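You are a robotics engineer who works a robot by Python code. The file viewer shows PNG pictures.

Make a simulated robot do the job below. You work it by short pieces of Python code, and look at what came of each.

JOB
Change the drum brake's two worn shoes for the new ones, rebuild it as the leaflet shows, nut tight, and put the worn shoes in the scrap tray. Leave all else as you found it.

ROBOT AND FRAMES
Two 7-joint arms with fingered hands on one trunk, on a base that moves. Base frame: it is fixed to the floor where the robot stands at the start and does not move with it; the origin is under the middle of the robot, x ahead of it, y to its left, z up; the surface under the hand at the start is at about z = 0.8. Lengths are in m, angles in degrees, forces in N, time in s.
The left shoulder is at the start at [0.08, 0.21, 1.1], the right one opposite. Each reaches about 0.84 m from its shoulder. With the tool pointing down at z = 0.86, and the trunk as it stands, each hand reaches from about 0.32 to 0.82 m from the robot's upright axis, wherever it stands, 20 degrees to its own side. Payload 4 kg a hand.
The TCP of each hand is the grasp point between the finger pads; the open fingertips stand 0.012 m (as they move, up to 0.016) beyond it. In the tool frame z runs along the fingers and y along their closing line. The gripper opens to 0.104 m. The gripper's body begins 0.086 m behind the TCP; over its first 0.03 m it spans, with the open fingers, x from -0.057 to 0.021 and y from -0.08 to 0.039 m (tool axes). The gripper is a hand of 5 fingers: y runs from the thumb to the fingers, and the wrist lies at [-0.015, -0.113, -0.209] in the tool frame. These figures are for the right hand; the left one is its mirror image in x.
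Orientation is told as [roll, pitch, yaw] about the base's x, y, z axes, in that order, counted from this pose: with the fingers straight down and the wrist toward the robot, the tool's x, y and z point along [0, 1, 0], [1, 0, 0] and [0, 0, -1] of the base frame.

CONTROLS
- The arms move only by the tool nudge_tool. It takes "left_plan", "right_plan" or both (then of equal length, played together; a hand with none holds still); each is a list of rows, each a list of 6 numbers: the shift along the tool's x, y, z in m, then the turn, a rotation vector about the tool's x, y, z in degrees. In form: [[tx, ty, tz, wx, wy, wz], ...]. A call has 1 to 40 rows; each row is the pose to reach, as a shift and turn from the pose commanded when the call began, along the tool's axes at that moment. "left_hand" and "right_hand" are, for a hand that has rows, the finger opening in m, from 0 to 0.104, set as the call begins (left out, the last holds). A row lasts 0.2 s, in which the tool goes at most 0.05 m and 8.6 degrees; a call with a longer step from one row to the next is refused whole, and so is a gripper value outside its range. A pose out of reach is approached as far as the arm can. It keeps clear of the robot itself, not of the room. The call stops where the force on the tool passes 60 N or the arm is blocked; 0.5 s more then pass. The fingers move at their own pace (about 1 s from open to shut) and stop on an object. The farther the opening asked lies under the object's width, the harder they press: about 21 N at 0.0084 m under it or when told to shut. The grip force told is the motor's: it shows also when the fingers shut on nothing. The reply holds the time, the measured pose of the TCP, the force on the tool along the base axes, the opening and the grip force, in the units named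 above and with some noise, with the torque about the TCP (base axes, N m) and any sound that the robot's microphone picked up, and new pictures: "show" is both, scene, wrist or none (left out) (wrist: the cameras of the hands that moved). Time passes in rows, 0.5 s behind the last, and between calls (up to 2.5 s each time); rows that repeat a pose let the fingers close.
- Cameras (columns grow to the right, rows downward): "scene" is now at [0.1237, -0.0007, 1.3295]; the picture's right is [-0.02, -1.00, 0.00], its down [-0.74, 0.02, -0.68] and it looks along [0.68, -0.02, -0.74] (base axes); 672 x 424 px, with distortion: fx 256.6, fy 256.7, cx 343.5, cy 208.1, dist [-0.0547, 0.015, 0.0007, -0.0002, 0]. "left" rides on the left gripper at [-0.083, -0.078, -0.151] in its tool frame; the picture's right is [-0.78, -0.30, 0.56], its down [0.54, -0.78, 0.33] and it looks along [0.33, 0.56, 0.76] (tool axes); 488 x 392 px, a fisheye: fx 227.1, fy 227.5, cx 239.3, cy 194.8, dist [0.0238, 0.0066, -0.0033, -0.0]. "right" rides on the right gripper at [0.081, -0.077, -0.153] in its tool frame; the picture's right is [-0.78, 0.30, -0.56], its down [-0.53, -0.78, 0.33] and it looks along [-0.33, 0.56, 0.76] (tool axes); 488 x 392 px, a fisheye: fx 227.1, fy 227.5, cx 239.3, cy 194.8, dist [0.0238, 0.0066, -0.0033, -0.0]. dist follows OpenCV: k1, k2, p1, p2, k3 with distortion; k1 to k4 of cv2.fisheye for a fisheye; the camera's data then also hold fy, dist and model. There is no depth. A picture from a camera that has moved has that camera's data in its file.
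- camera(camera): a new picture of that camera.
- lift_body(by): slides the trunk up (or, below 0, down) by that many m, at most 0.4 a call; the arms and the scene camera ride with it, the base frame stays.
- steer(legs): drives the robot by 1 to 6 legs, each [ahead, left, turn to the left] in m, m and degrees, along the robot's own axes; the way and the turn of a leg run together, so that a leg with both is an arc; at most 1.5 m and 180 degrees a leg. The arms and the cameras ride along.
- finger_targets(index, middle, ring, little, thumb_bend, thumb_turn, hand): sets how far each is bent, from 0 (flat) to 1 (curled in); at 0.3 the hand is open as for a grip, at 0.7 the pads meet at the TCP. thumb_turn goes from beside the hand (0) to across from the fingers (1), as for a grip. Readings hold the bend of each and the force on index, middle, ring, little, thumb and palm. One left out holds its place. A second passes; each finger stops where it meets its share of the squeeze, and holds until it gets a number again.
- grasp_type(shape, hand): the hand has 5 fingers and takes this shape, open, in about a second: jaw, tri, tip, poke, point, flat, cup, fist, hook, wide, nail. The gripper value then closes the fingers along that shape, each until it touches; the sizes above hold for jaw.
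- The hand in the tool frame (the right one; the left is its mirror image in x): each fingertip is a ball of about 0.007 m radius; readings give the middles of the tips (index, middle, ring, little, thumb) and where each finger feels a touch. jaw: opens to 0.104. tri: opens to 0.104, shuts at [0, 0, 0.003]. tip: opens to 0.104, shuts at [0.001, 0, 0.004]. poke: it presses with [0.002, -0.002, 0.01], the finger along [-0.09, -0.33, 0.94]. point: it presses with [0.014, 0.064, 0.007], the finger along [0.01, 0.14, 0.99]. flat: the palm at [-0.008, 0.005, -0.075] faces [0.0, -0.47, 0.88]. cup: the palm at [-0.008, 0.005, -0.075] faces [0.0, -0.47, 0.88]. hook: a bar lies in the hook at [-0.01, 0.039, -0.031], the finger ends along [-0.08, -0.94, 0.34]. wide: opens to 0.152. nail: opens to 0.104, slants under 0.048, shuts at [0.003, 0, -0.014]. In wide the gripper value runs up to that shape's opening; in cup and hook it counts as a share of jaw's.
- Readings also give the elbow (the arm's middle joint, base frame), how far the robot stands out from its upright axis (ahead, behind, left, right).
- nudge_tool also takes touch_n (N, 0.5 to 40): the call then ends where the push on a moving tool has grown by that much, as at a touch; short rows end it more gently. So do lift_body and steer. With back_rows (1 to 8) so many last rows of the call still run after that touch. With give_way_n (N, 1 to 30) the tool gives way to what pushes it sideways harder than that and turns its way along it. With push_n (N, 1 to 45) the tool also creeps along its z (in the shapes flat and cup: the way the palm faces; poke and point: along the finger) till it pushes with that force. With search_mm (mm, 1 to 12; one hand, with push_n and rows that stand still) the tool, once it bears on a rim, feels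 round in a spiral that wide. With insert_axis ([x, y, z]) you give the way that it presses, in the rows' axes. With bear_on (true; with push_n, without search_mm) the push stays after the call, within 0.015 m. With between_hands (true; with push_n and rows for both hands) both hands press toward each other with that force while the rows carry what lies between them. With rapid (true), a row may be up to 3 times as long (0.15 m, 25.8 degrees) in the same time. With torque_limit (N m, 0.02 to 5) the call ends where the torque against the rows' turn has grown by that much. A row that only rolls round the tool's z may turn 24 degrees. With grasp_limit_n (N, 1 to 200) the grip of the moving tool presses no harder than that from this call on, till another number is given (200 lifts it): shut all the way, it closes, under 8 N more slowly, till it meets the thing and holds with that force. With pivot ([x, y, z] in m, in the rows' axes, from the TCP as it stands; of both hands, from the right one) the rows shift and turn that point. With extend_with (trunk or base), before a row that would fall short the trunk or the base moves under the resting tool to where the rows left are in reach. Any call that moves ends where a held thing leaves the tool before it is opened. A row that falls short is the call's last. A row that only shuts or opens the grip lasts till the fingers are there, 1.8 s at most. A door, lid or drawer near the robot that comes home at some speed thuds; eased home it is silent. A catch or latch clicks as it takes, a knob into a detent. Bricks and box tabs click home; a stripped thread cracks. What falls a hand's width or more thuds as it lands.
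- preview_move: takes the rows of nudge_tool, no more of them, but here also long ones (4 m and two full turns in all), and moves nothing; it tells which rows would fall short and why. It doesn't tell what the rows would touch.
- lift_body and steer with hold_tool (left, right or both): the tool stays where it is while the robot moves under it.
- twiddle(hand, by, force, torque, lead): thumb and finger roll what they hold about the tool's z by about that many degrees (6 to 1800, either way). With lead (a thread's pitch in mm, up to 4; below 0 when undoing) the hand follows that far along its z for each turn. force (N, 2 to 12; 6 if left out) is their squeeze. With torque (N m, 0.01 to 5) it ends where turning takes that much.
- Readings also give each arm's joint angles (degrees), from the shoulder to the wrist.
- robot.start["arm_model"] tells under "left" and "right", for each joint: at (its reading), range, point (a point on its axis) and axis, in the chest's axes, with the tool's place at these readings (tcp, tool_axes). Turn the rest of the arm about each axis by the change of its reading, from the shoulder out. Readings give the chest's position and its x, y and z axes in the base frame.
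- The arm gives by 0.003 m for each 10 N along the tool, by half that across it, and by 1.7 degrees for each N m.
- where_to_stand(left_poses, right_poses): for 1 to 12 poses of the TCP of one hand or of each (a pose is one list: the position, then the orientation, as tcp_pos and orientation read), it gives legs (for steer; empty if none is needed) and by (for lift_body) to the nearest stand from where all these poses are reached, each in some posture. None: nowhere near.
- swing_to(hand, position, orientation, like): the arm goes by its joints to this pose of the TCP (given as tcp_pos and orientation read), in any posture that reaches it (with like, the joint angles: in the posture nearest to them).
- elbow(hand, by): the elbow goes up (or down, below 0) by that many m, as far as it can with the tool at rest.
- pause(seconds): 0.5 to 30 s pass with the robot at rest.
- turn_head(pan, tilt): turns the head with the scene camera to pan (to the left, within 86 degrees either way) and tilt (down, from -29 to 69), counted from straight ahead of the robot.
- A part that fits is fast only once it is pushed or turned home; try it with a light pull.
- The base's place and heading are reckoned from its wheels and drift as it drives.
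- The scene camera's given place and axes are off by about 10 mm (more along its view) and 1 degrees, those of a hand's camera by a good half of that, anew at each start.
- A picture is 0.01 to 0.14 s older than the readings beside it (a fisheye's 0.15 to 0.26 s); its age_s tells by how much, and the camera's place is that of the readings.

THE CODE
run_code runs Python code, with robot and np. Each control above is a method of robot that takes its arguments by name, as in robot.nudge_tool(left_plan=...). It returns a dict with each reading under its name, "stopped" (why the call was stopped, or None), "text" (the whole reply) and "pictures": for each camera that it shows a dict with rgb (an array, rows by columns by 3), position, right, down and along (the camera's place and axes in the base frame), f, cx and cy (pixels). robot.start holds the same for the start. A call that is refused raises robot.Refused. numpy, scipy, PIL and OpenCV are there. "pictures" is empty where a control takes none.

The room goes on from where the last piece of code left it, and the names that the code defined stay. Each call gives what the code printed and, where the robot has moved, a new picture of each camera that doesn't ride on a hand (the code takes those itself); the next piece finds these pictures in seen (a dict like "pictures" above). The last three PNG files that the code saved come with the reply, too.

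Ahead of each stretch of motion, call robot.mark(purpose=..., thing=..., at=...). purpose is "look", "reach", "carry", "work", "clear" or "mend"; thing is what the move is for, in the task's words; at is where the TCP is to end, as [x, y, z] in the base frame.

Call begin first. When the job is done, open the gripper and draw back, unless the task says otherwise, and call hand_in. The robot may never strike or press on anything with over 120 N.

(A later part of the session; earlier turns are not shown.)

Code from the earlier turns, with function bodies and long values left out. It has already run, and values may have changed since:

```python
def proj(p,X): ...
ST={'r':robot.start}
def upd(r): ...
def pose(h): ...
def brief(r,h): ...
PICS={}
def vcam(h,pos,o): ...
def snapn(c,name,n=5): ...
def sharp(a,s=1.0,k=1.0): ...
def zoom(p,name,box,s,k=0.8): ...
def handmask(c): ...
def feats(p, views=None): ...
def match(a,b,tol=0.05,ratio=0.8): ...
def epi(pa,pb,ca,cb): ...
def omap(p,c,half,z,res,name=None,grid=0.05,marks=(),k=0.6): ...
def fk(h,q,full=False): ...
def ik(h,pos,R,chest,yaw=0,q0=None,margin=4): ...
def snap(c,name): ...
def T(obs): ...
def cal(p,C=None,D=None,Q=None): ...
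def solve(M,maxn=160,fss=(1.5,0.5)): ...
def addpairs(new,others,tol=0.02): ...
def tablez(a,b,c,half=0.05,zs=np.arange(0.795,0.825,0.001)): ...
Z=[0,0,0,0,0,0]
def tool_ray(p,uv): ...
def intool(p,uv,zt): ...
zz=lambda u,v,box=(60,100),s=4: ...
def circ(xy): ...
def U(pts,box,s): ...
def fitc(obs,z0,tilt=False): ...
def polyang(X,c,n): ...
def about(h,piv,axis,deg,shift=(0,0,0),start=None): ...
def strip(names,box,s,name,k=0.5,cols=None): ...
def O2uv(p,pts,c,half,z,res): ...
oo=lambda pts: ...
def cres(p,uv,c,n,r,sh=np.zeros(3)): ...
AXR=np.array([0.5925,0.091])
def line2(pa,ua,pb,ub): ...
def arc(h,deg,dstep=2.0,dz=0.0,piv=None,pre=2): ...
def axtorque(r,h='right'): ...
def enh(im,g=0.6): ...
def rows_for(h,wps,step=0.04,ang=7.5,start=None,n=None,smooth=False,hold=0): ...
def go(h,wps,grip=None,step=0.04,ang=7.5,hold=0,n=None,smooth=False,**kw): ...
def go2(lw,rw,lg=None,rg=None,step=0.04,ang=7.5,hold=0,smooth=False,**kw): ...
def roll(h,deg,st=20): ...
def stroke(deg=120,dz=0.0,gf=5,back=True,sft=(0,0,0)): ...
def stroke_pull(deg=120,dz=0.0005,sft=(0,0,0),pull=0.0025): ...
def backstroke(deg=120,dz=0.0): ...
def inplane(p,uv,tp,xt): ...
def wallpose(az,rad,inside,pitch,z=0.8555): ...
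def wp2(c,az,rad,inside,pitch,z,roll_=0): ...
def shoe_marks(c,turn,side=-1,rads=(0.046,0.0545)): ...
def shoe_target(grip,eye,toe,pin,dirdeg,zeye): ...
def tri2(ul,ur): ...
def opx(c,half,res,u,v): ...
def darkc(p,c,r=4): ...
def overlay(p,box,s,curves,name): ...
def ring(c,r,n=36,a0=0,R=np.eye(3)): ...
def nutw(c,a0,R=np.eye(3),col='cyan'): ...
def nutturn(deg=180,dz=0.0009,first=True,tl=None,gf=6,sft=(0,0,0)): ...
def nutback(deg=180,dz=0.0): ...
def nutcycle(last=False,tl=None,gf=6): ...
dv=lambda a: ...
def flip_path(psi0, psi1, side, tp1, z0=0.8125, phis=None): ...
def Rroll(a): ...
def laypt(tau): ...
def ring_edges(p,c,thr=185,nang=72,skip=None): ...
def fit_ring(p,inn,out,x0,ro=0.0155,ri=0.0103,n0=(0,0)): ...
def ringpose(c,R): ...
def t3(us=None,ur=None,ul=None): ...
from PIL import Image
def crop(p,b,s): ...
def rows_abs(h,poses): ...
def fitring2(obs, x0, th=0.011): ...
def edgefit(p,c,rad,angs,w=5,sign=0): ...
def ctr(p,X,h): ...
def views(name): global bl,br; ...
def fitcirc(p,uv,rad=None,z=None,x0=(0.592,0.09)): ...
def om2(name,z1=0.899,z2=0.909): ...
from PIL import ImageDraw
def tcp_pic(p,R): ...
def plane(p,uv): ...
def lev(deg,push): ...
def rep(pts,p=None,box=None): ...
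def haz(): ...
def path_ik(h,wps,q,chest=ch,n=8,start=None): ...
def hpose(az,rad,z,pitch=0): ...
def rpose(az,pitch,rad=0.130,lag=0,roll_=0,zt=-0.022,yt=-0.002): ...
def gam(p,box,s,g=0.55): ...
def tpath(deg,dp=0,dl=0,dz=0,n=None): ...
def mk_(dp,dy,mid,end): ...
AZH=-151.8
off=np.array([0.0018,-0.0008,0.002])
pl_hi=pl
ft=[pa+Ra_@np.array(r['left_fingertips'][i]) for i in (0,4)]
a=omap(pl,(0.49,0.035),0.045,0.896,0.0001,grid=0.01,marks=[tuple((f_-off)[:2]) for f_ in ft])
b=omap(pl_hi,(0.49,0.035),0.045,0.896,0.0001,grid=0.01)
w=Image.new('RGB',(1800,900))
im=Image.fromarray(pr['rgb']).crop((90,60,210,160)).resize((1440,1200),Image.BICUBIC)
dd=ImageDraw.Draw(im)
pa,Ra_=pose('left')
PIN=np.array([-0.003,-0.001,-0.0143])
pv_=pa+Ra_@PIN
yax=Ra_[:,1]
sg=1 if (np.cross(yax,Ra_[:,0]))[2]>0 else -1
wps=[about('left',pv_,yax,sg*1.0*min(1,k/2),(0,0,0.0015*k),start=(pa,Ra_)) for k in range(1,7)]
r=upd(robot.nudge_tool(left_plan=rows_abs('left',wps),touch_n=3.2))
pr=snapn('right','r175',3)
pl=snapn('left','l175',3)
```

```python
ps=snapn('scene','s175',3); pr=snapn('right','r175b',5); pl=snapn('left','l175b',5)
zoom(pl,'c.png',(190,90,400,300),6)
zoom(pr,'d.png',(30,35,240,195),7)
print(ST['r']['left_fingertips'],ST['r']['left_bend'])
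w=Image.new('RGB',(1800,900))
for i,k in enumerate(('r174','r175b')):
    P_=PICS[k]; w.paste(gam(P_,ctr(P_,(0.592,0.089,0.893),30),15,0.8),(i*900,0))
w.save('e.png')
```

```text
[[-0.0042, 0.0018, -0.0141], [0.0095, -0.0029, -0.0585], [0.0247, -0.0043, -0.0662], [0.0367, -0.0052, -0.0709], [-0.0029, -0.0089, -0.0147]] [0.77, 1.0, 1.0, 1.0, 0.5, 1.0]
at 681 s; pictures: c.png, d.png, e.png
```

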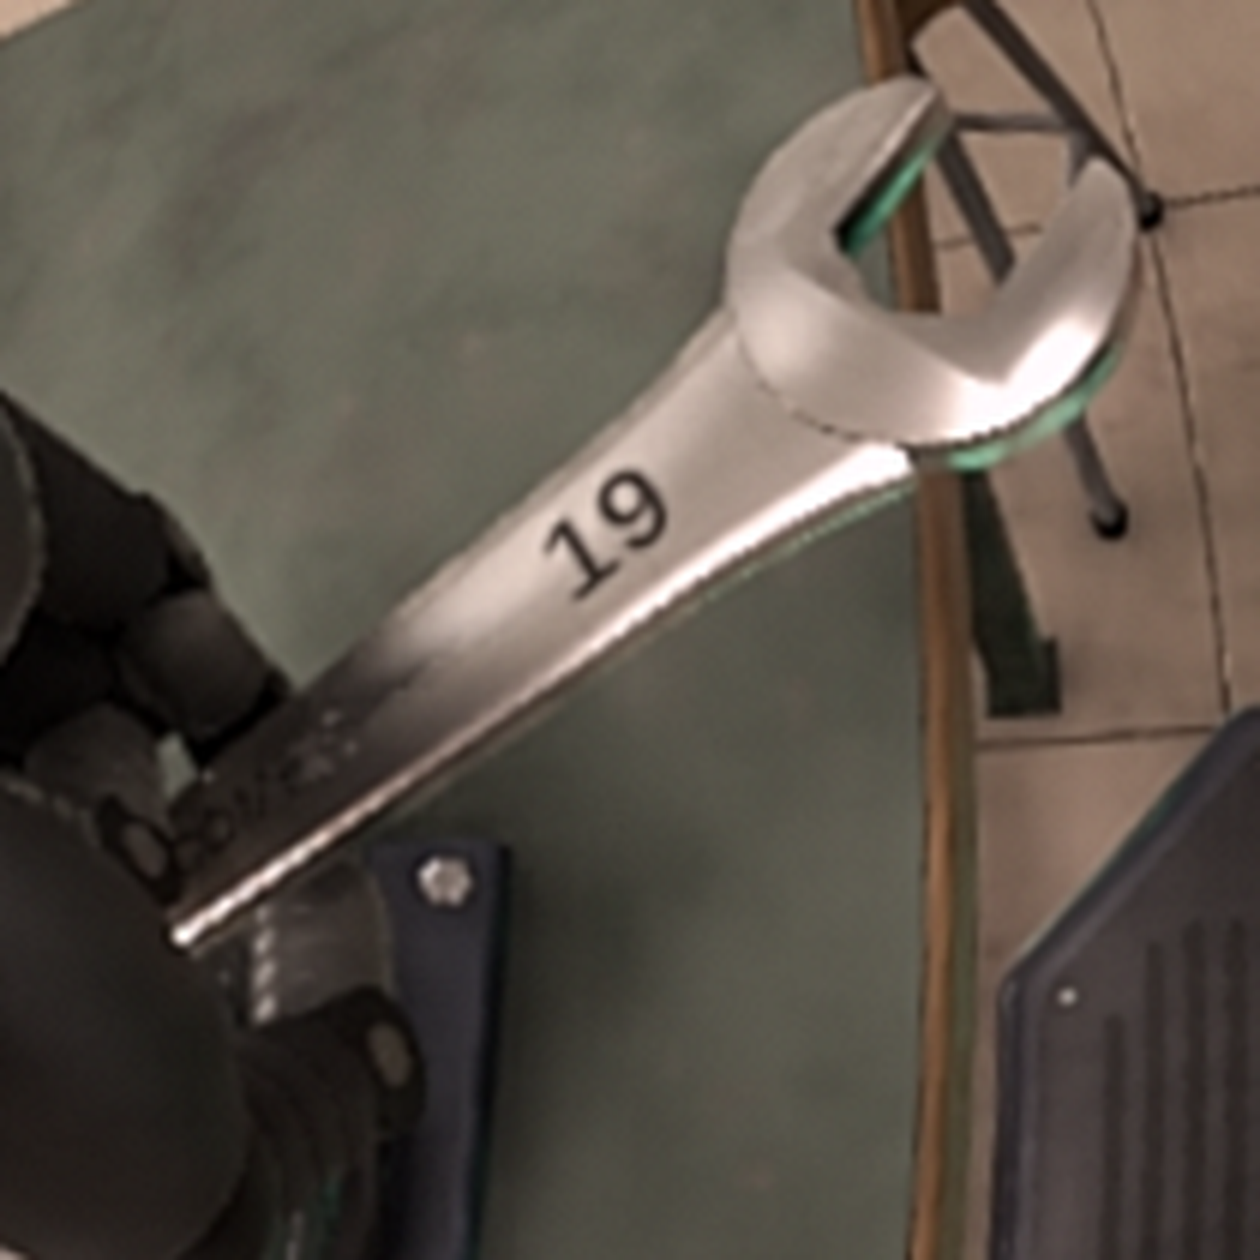

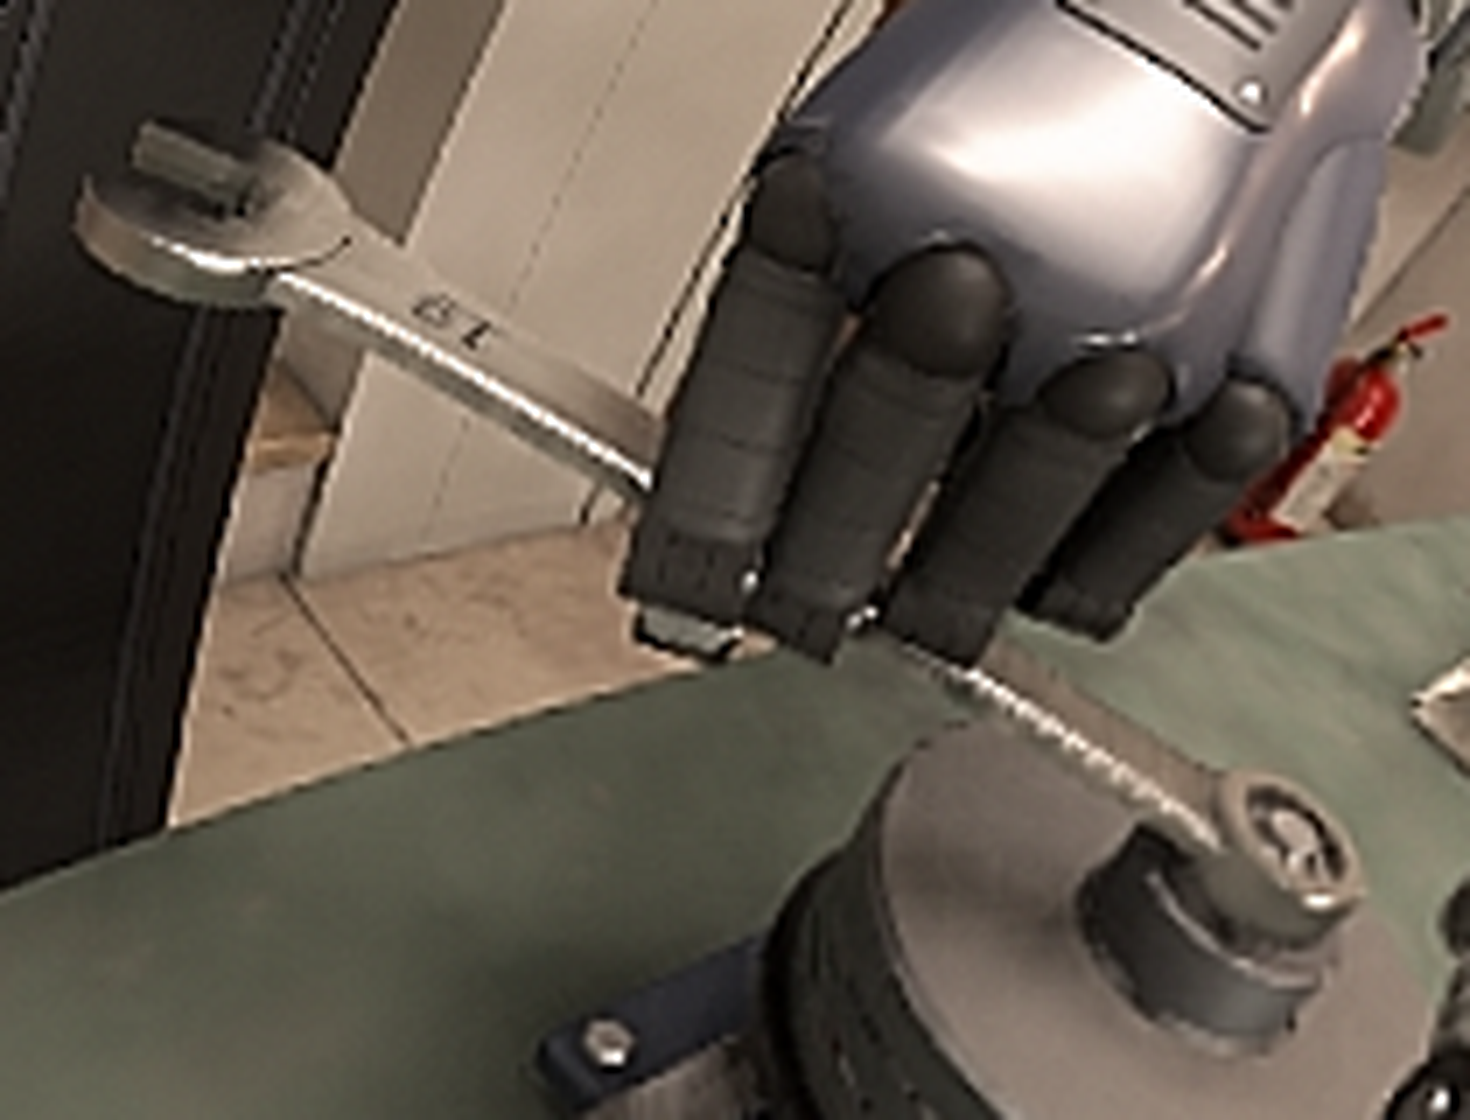

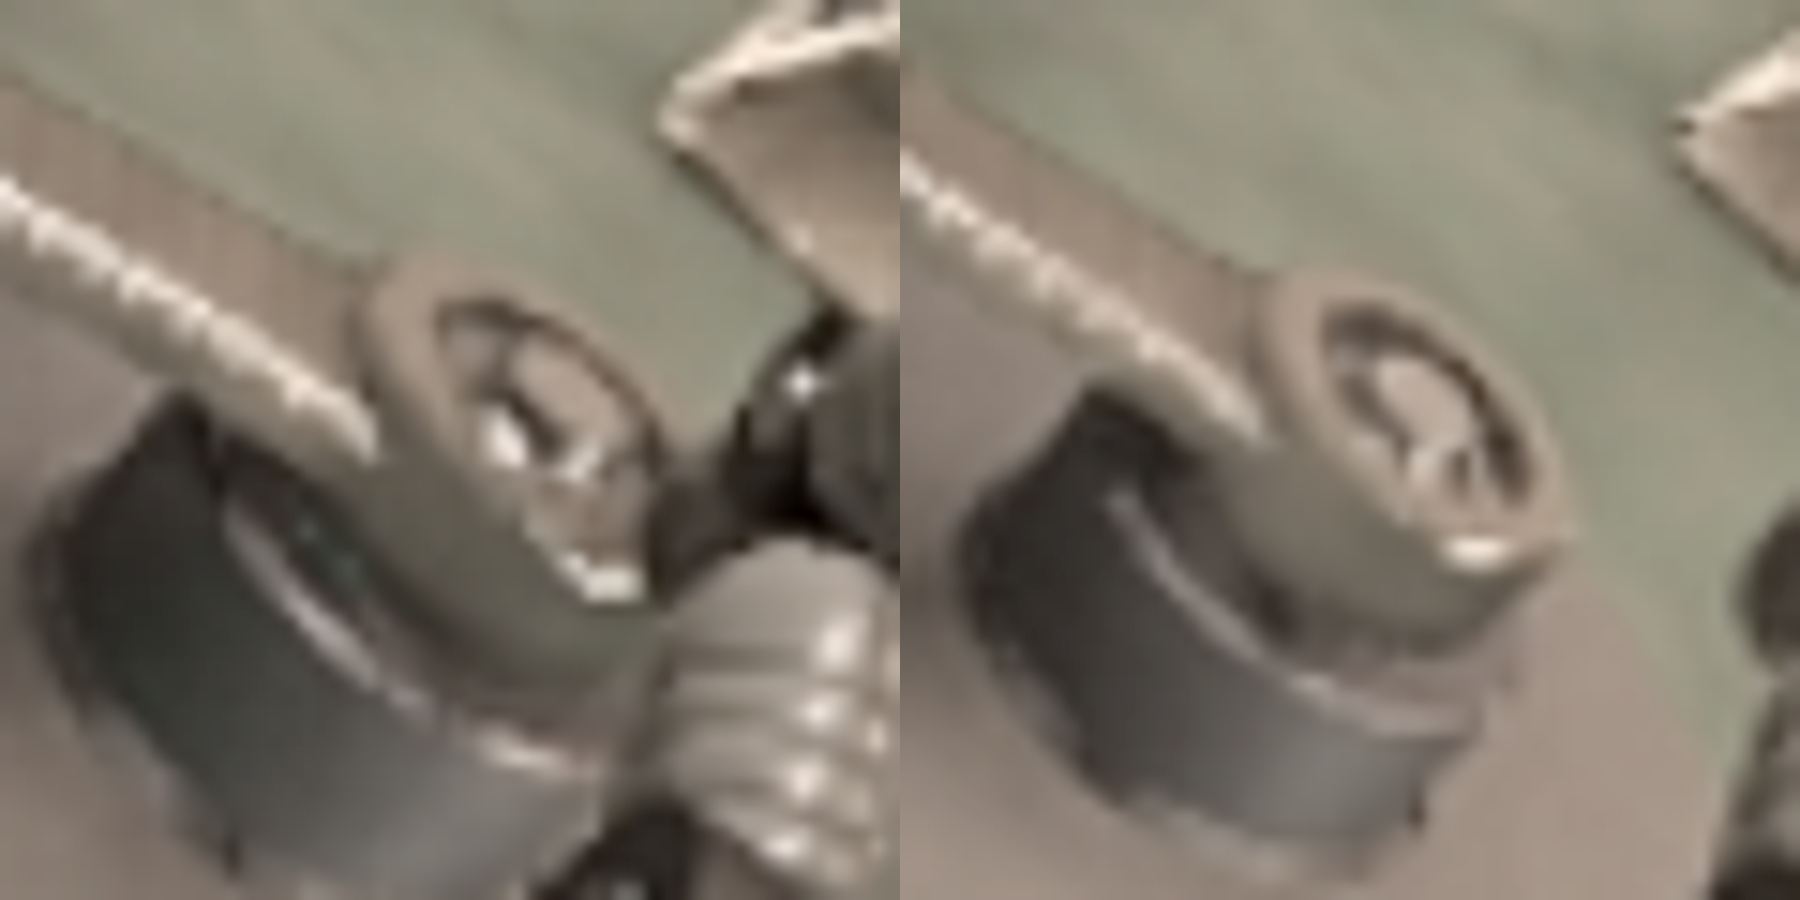

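```python
bL_=(190,90); bR_=(30,35)
print('19 mid',T([(pl,U((607,530),bL_,6)),(pr,U((455,322),bR_,7))]))
print('far tip',T([(pl,U((1092,158),bL_,6)),(pr,U((143,127),bR_,7))]))
print('near tip',T([(pl,U((930,85),bL_,6)),(pr,U((92,180),bR_,7))]))
# reference: same features when level (174)
p1_,p2_=PICS['l174'],PICS['r174']
w=Image.new('RGB',(1800,900)); w.paste(crop(p1_,(280,100,400,220),7.5) if False else Image.fromarray(p1_['rgb']).crop((280,100,400,220)).resize((840,840),Image.BICUBIC),(0,0)); w.paste(Image.fromarray(p2_['rgb']).crop((10,30,130,150)).resize((840,840),Image.BICUBIC),(900,0)); w.save('a.png')
# scale of the lettering in the left camera gives the height too
w=Image.new('RGB',(1800,600))
w.paste(omap(p1_,(0.45,0.015),0.06,0.896,0.0002,grid=0.01),(0,0)); w.paste(omap(pl,(0.45,0.015),0.06,0.908,0.0002,grid=0.01),(600,0)); w.paste(omap(pl,(0.45,0.015),0.06,0.914,0.0002,grid=0.01),(1200,0)); w.save('b.png')
```

```text
19 mid (array([0.4598, 0.0118, 0.9067]), [array([ 0.2, -0.2]), array([0.1, 0.1])])
far tip (array([ 0.4042, -0.0184,  0.9107]), [array([-0.2,  0.4]), array([-0.2, -0.2])])
near tip (array([ 0.4195, -0.0326,  0.9104]), [array([-0.2,  0.5]), array([-0.2, -0.3])])
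at 681 s; pictures: a.png, b.png
```

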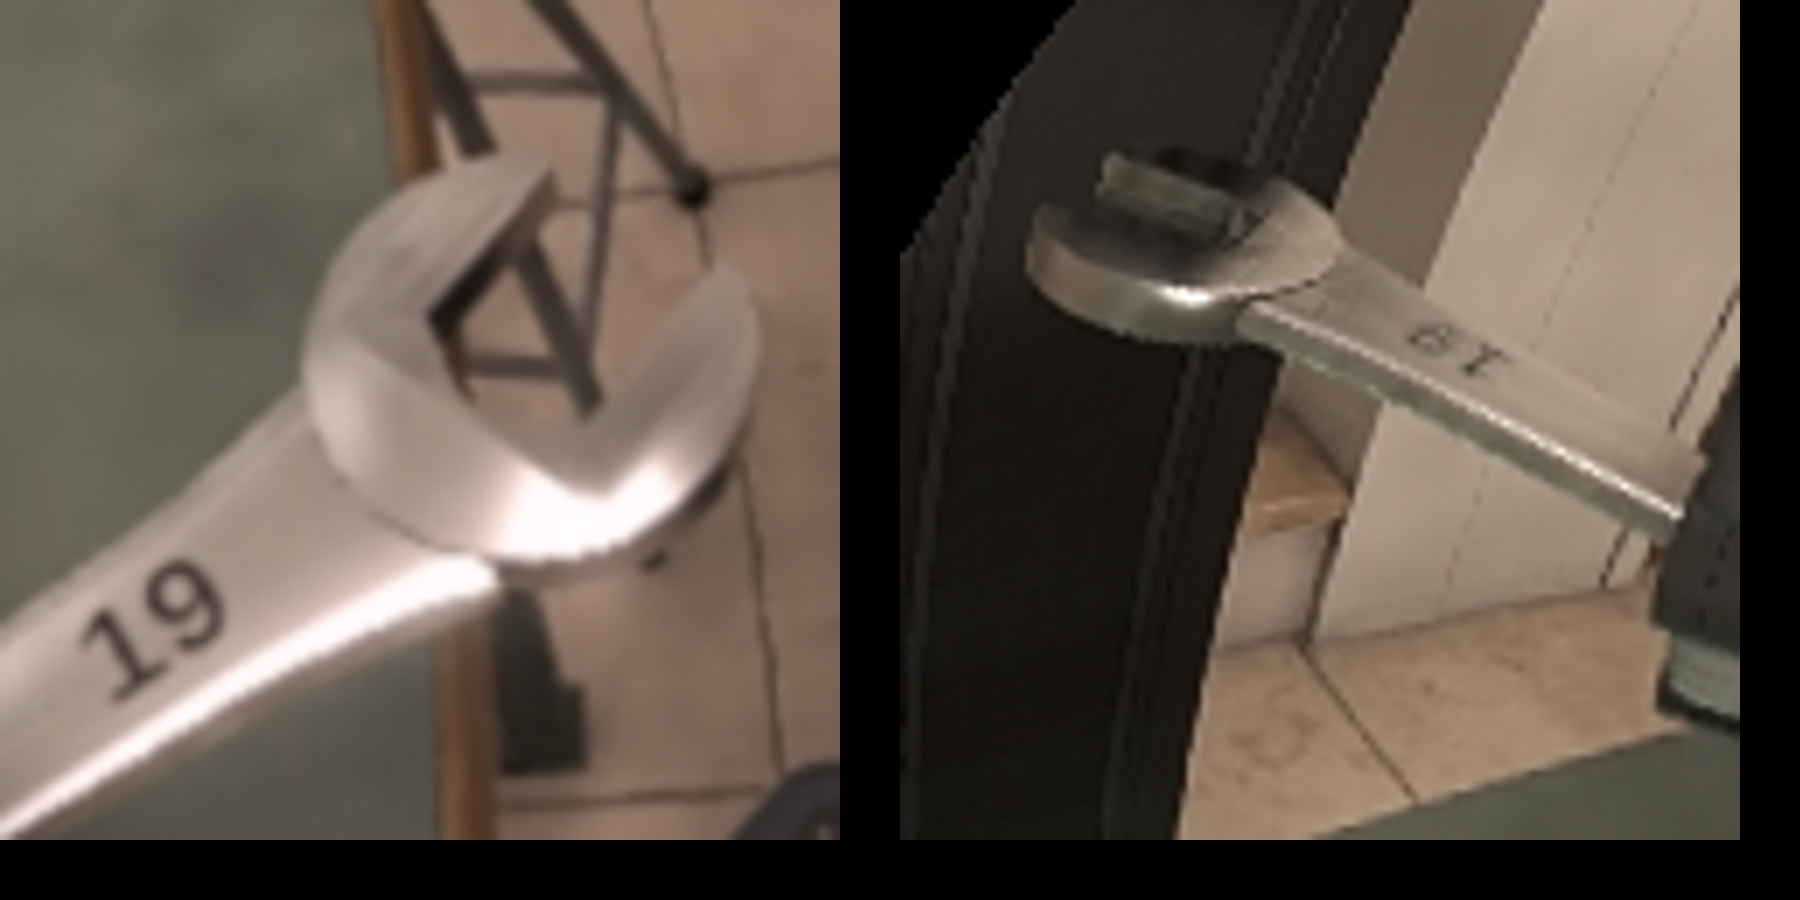

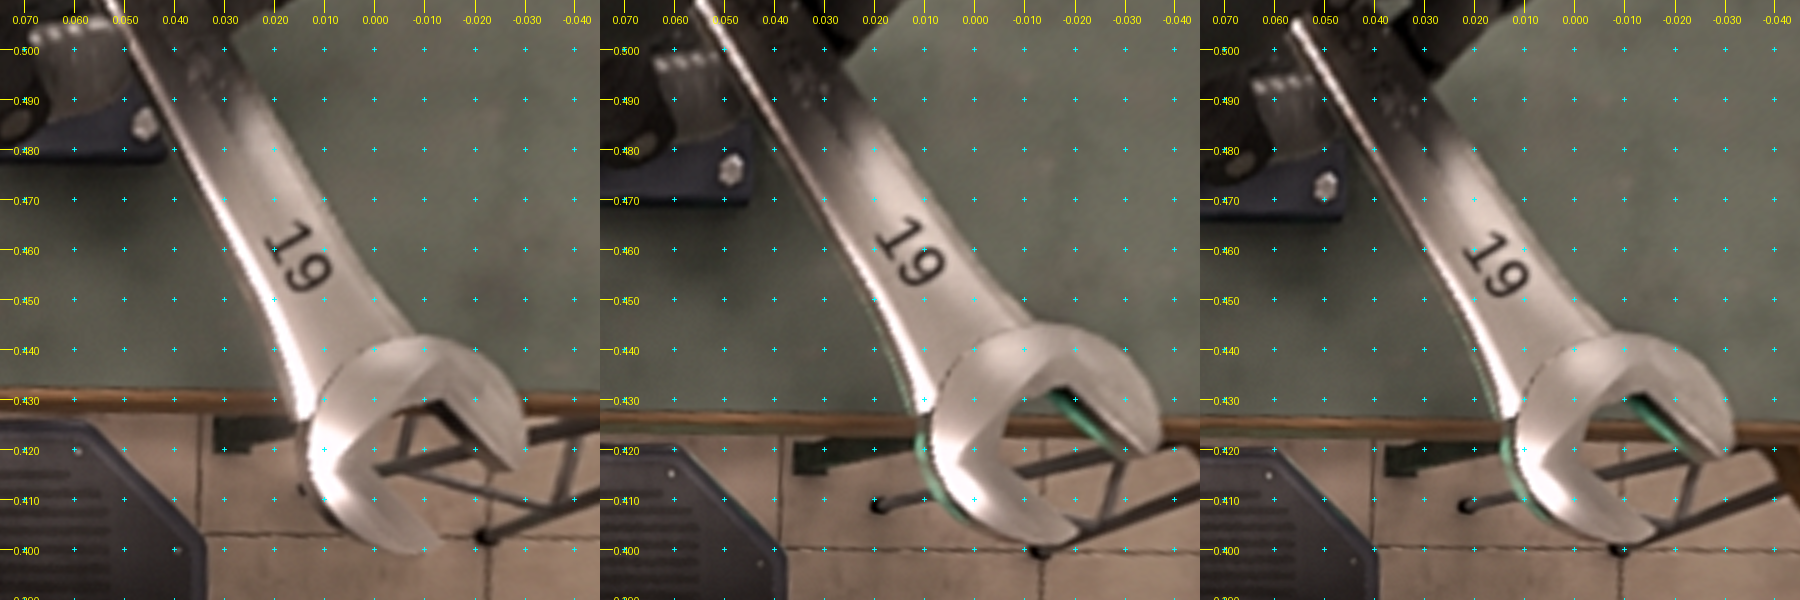

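```python
pa,Ra_=pose('left'); pb,Rb_=pose('right'); pv_=pa+Ra_@PIN
N_=6
lw=[about('left',pv_,Ra_[:,1],-sg*1.0*k/N_,(0,0,-0.0085*k/N_),start=(pa,Ra_)) for k in range(1,N_+1)]
rw=[(pb+np.array([-0.02,0.025,0])*min(1,k/5)+np.array([0,0,-0.018*k/N_]),Rb_) for k in range(1,N_+1)]
robot.mark(purpose='mend',thing='spanner (hold ring down for a new pinch)',at=[float(v) for v in rw[-1][0]+[0,0,-0.008]])
r=upd(robot.nudge_tool(left_plan=rows_abs('left',lw),right_plan=rows_abs('right',rw))); brief(r,'left'); brief(r,'right')
pb,Rb_=pose('right')
r=upd(robot.nudge_tool(right_plan=rows_abs('right',[(pb+np.array([0,0,-0.002*k]),Rb_) for k in range(1,7)]),touch_n=3)); brief(r,'right'); brief(r,'left')
tch=r.get('right_touch')
if r['stopped'] and tch and tch[0] is not None:
    pb,Rb_=pose('right'); cd=Rb_@(np.array(tch[0])-np.array(r['right_fingertips'][0])); print('ball',pb+Rb_@np.array(r['right_fingertips'][0]),'contact dir',cd)
    if np.linalg.norm(cd[:2])<0.45*abs(cd[2]):
        dn=[float(v) for v in Rb_.T@np.array([0,0,-1.])]
        r=upd(robot.nudge_tool(right_plan=[Z]*6,push_n=10,bear_on=True,insert_axis=dn)); brief(r,'right'); brief(r,'left')
pr=snapn('right','r176',4); pl=snapn('left','l176',4); views('v176')
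```

```text
left t 683.7 stop: None | p [0.5085, 0.0439, 0.8725] o [-0.1, 0.1, -61.9] F [1.9, 0.6, 0.0] M [0.02, -0.06, -0.02] gap 0.0 gf 11.6 ff [0.0, 2.2, 0.0, 0.0, 0.0, 0.0]
    left joints allow a turn about the tool's z of: [220.0, -130.0] / right joints allow a turn about the tool's z of: [220.0, -250.0]
right t 683.7 stop: None | p [0.6437, 0.0337, 0.8931] o [-0.1, -20.9, 110.0] F [1.8, -2.4, 5.3] M [0.31, 0.23, 0.03] gap 0.0 gf 0.0 ff [6.0, 0.0, 0.0, 0.1, 0.1, 0.0]
    left joints allow a turn about the tool's z of: [220.0, -130.0] / right joints allow a turn about the tool's z of: [220.0, -250.0]
right t 684.7 stop: stopped in row 3 (right hand): the force on the tool changed by as much as was asked; the commanded pose now lies on the row's line, as far along as the tool got | p [0.6426, 0.034, 0.8943] o [-0.3, -21.1, 110.0] F [0.3, -0.9, 1.8] M [0.09, 0.09, -0.01] gap 0.0961 gf 0.0 ff [2.5, 0.1, 0.0, 0.0, 0.1, 0.0]
    right joints allow a turn about the tool's z of: [220.0, -250.0] / stopped in row 3 (right hand): the force on the tool changed by as much as was asked; the commanded pose now lies on the row's line, as far along as the tool got
left t 684.7 stop: stopped in row 3 (right hand): the force on the tool changed by as much as was asked; the commanded pose now lies on the row's line, as far along as the tool got | p [0.5084, 0.044, 0.8738] o [-0.1, 0.1, -61.9] F [0.0, 0.0, -0.3] M [0.02, -0.03, -0.01] gap 0.0 gf 11.9 ff [0.1, 1.7, 0.1, 0.1, 0.1, 0.1]
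    right joints allow a turn about the tool's z of: [220.0, -250.0] / stopped in row 3 (right hand): the force on the tool changed by as much as was asked; the commanded pose now lies on the row's line, as far along as the tool got
ball [0.6097 0.084  0.9166] contact dir [-0.005   0.0038 -0.0042]
at 685 s; pictures: scene, v176_z.png, v176_w.png
```

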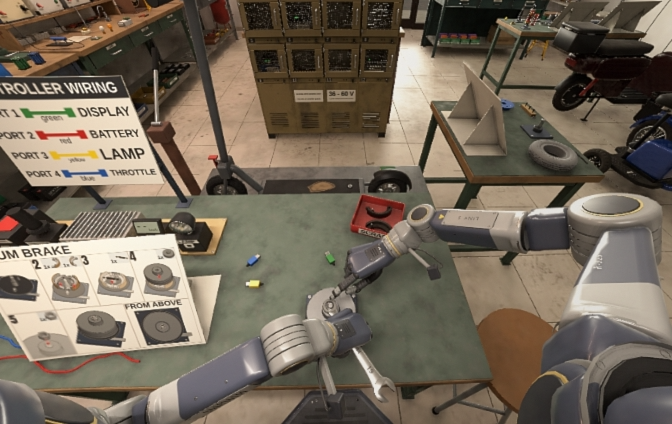

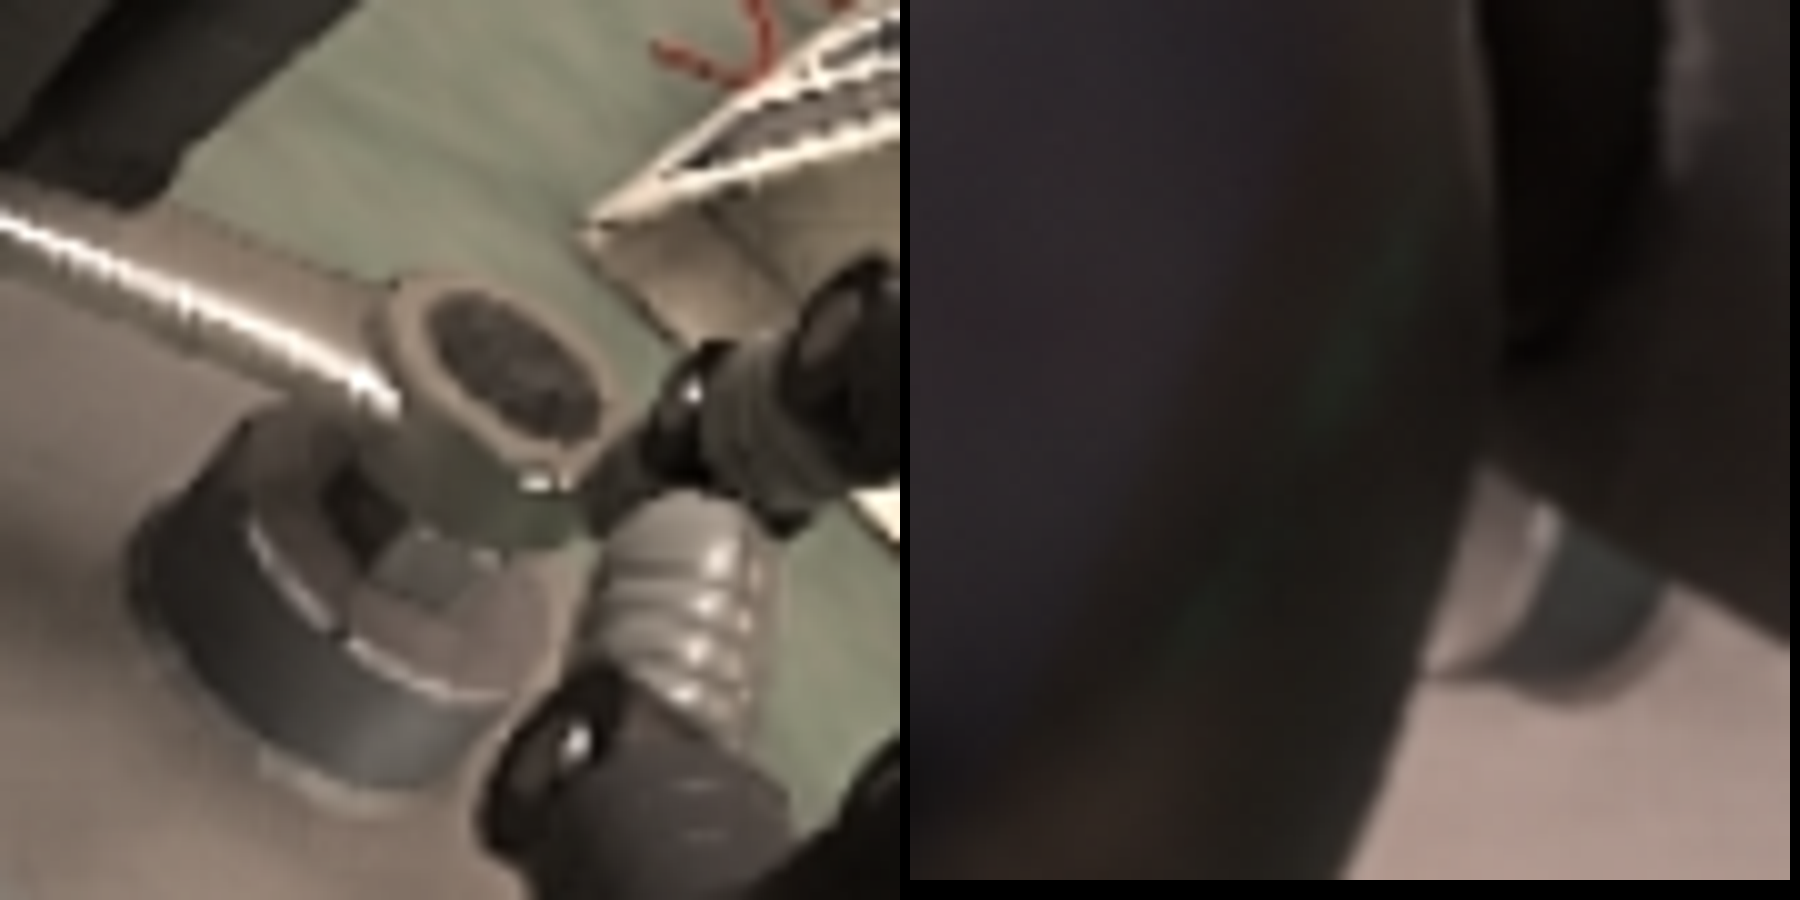

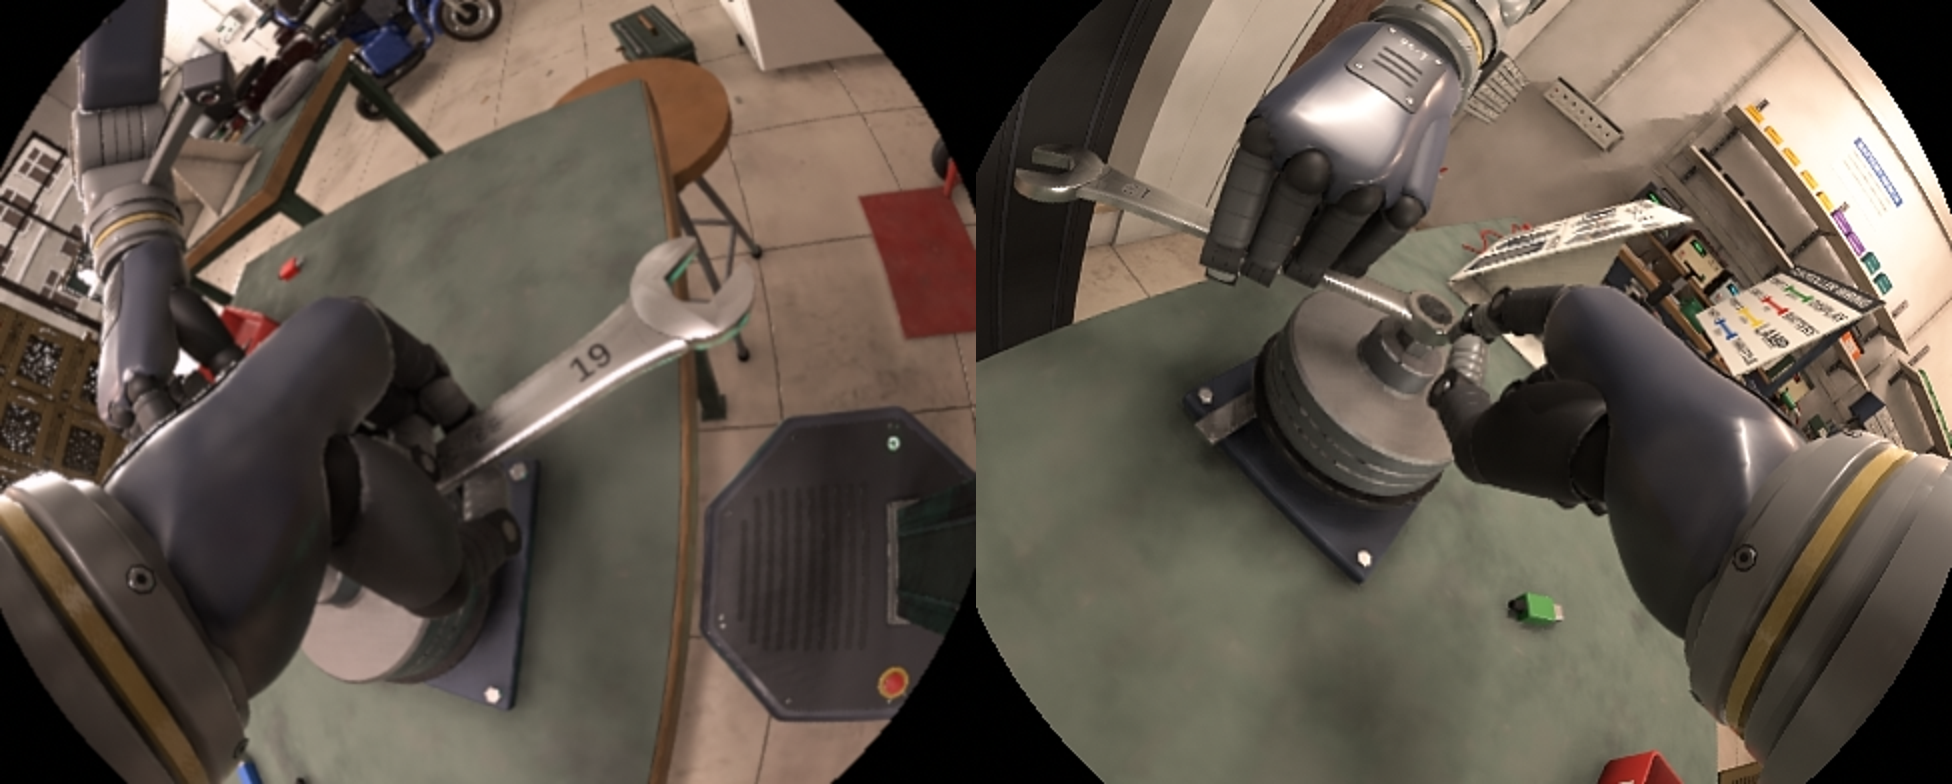

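```python
print(ST['r']['text'])
ps=snapn('scene','s176',3); pr=snapn('right','r176b',5); pl=snapn('left','l176b',5)
gam(pl,(190,100,400,300),6,0.55).save('c.png')
gam(pr,(10,55,250,205),7,0.6).save('d.png')
zoom(ps,'e.png',(300,280,410,410),9)
```

```text
time_s: 684.7
left_tcp_pos: [0.5084, 0.044, 0.8738]
left_orientation: [-0.1, 0.1, -61.9]
left_force: [0.0, 0.0, -0.3]
left_moment: [0.02, -0.03, -0.01]
left_finger_gap: 0.0
left_grasp_force: 11.9
left_shape: nail
left_bend: [0.77, 1.0, 1.0, 1.0, 0.5, 1.0]
left_finger forces: [0.1, 1.7, 0.1, 0.1, 0.1, 0.1]
left_fingertips: [[-0.0042, 0.0018, -0.0141], [0.0085, -0.0019, -0.0592], [0.0247, -0.0043, -0.0662], [0.0367, -0.0052, -0.0709], [-0.0029, -0.0089, -0.0147]]
left_touch: [-, [0.0111, 0.0099, -0.0271], -, -, -]
left_joint angles: [68.2, 19.8, -129.6, 117.7, 12.2, -67.4, 5.5]
left_elbow: [0.361, 0.4202, 0.9866]
right_tcp_pos: [0.6426, 0.034, 0.8943]
right_orientation: [-0.3, -21.1, 110.0]
right_force: [0.3, -0.9, 1.8]
right_moment: [0.09, 0.09, -0.01]
right_finger_gap: 0.0961
right_grasp_force: 0.0
right_shape: point
right_bend: [0.3, 1.0, 1.0, 1.0, 1.0, 0.87]
right_finger forces: [2.5, 0.1, 0.0, 0.0, 0.1, 0.0]
right_fingertips: [[0.0138, 0.0623, 0.0001], [-0.0101, -0.0066, -0.0573], [-0.0248, -0.0089, -0.0623], [-0.0359, -0.0102, -0.0669], [0.0185, 0.0309, -0.0267]]
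right_touch: [[0.0172, 0.0657, 0.0059], -, -, -, -]
right_joint angles: [38.6, 79.5, -124.8, 77.7, -20.5, 53.9, 66.0]
right_elbow: [0.553, -0.3145, 1.2263]
right joints allow a turn about the tool's z of: [220.0, -250.0]
trunk travel left (down, up): [-0.643, 0.197]
robot x, y, heading: [0.2484, 0.0961, -0.4]
stands out: [0.517, 0.27, 0.391, 0.484]
chest position: [0.2534, 0.095, 1.2685]
chest axes: [[1.0, -0.0021, -0.002], [0.0021, 1.0, 0.0006], [0.002, -0.0006, 1.0]]
head pan, tilt: [-1.3, 47.2]
stopped in row 3 (right hand): the force on the tool changed by as much as was asked; the commanded pose now lies on the row's line, as far along as the tool got
at 685 s; pictures: c.png, d.png, e.png
```

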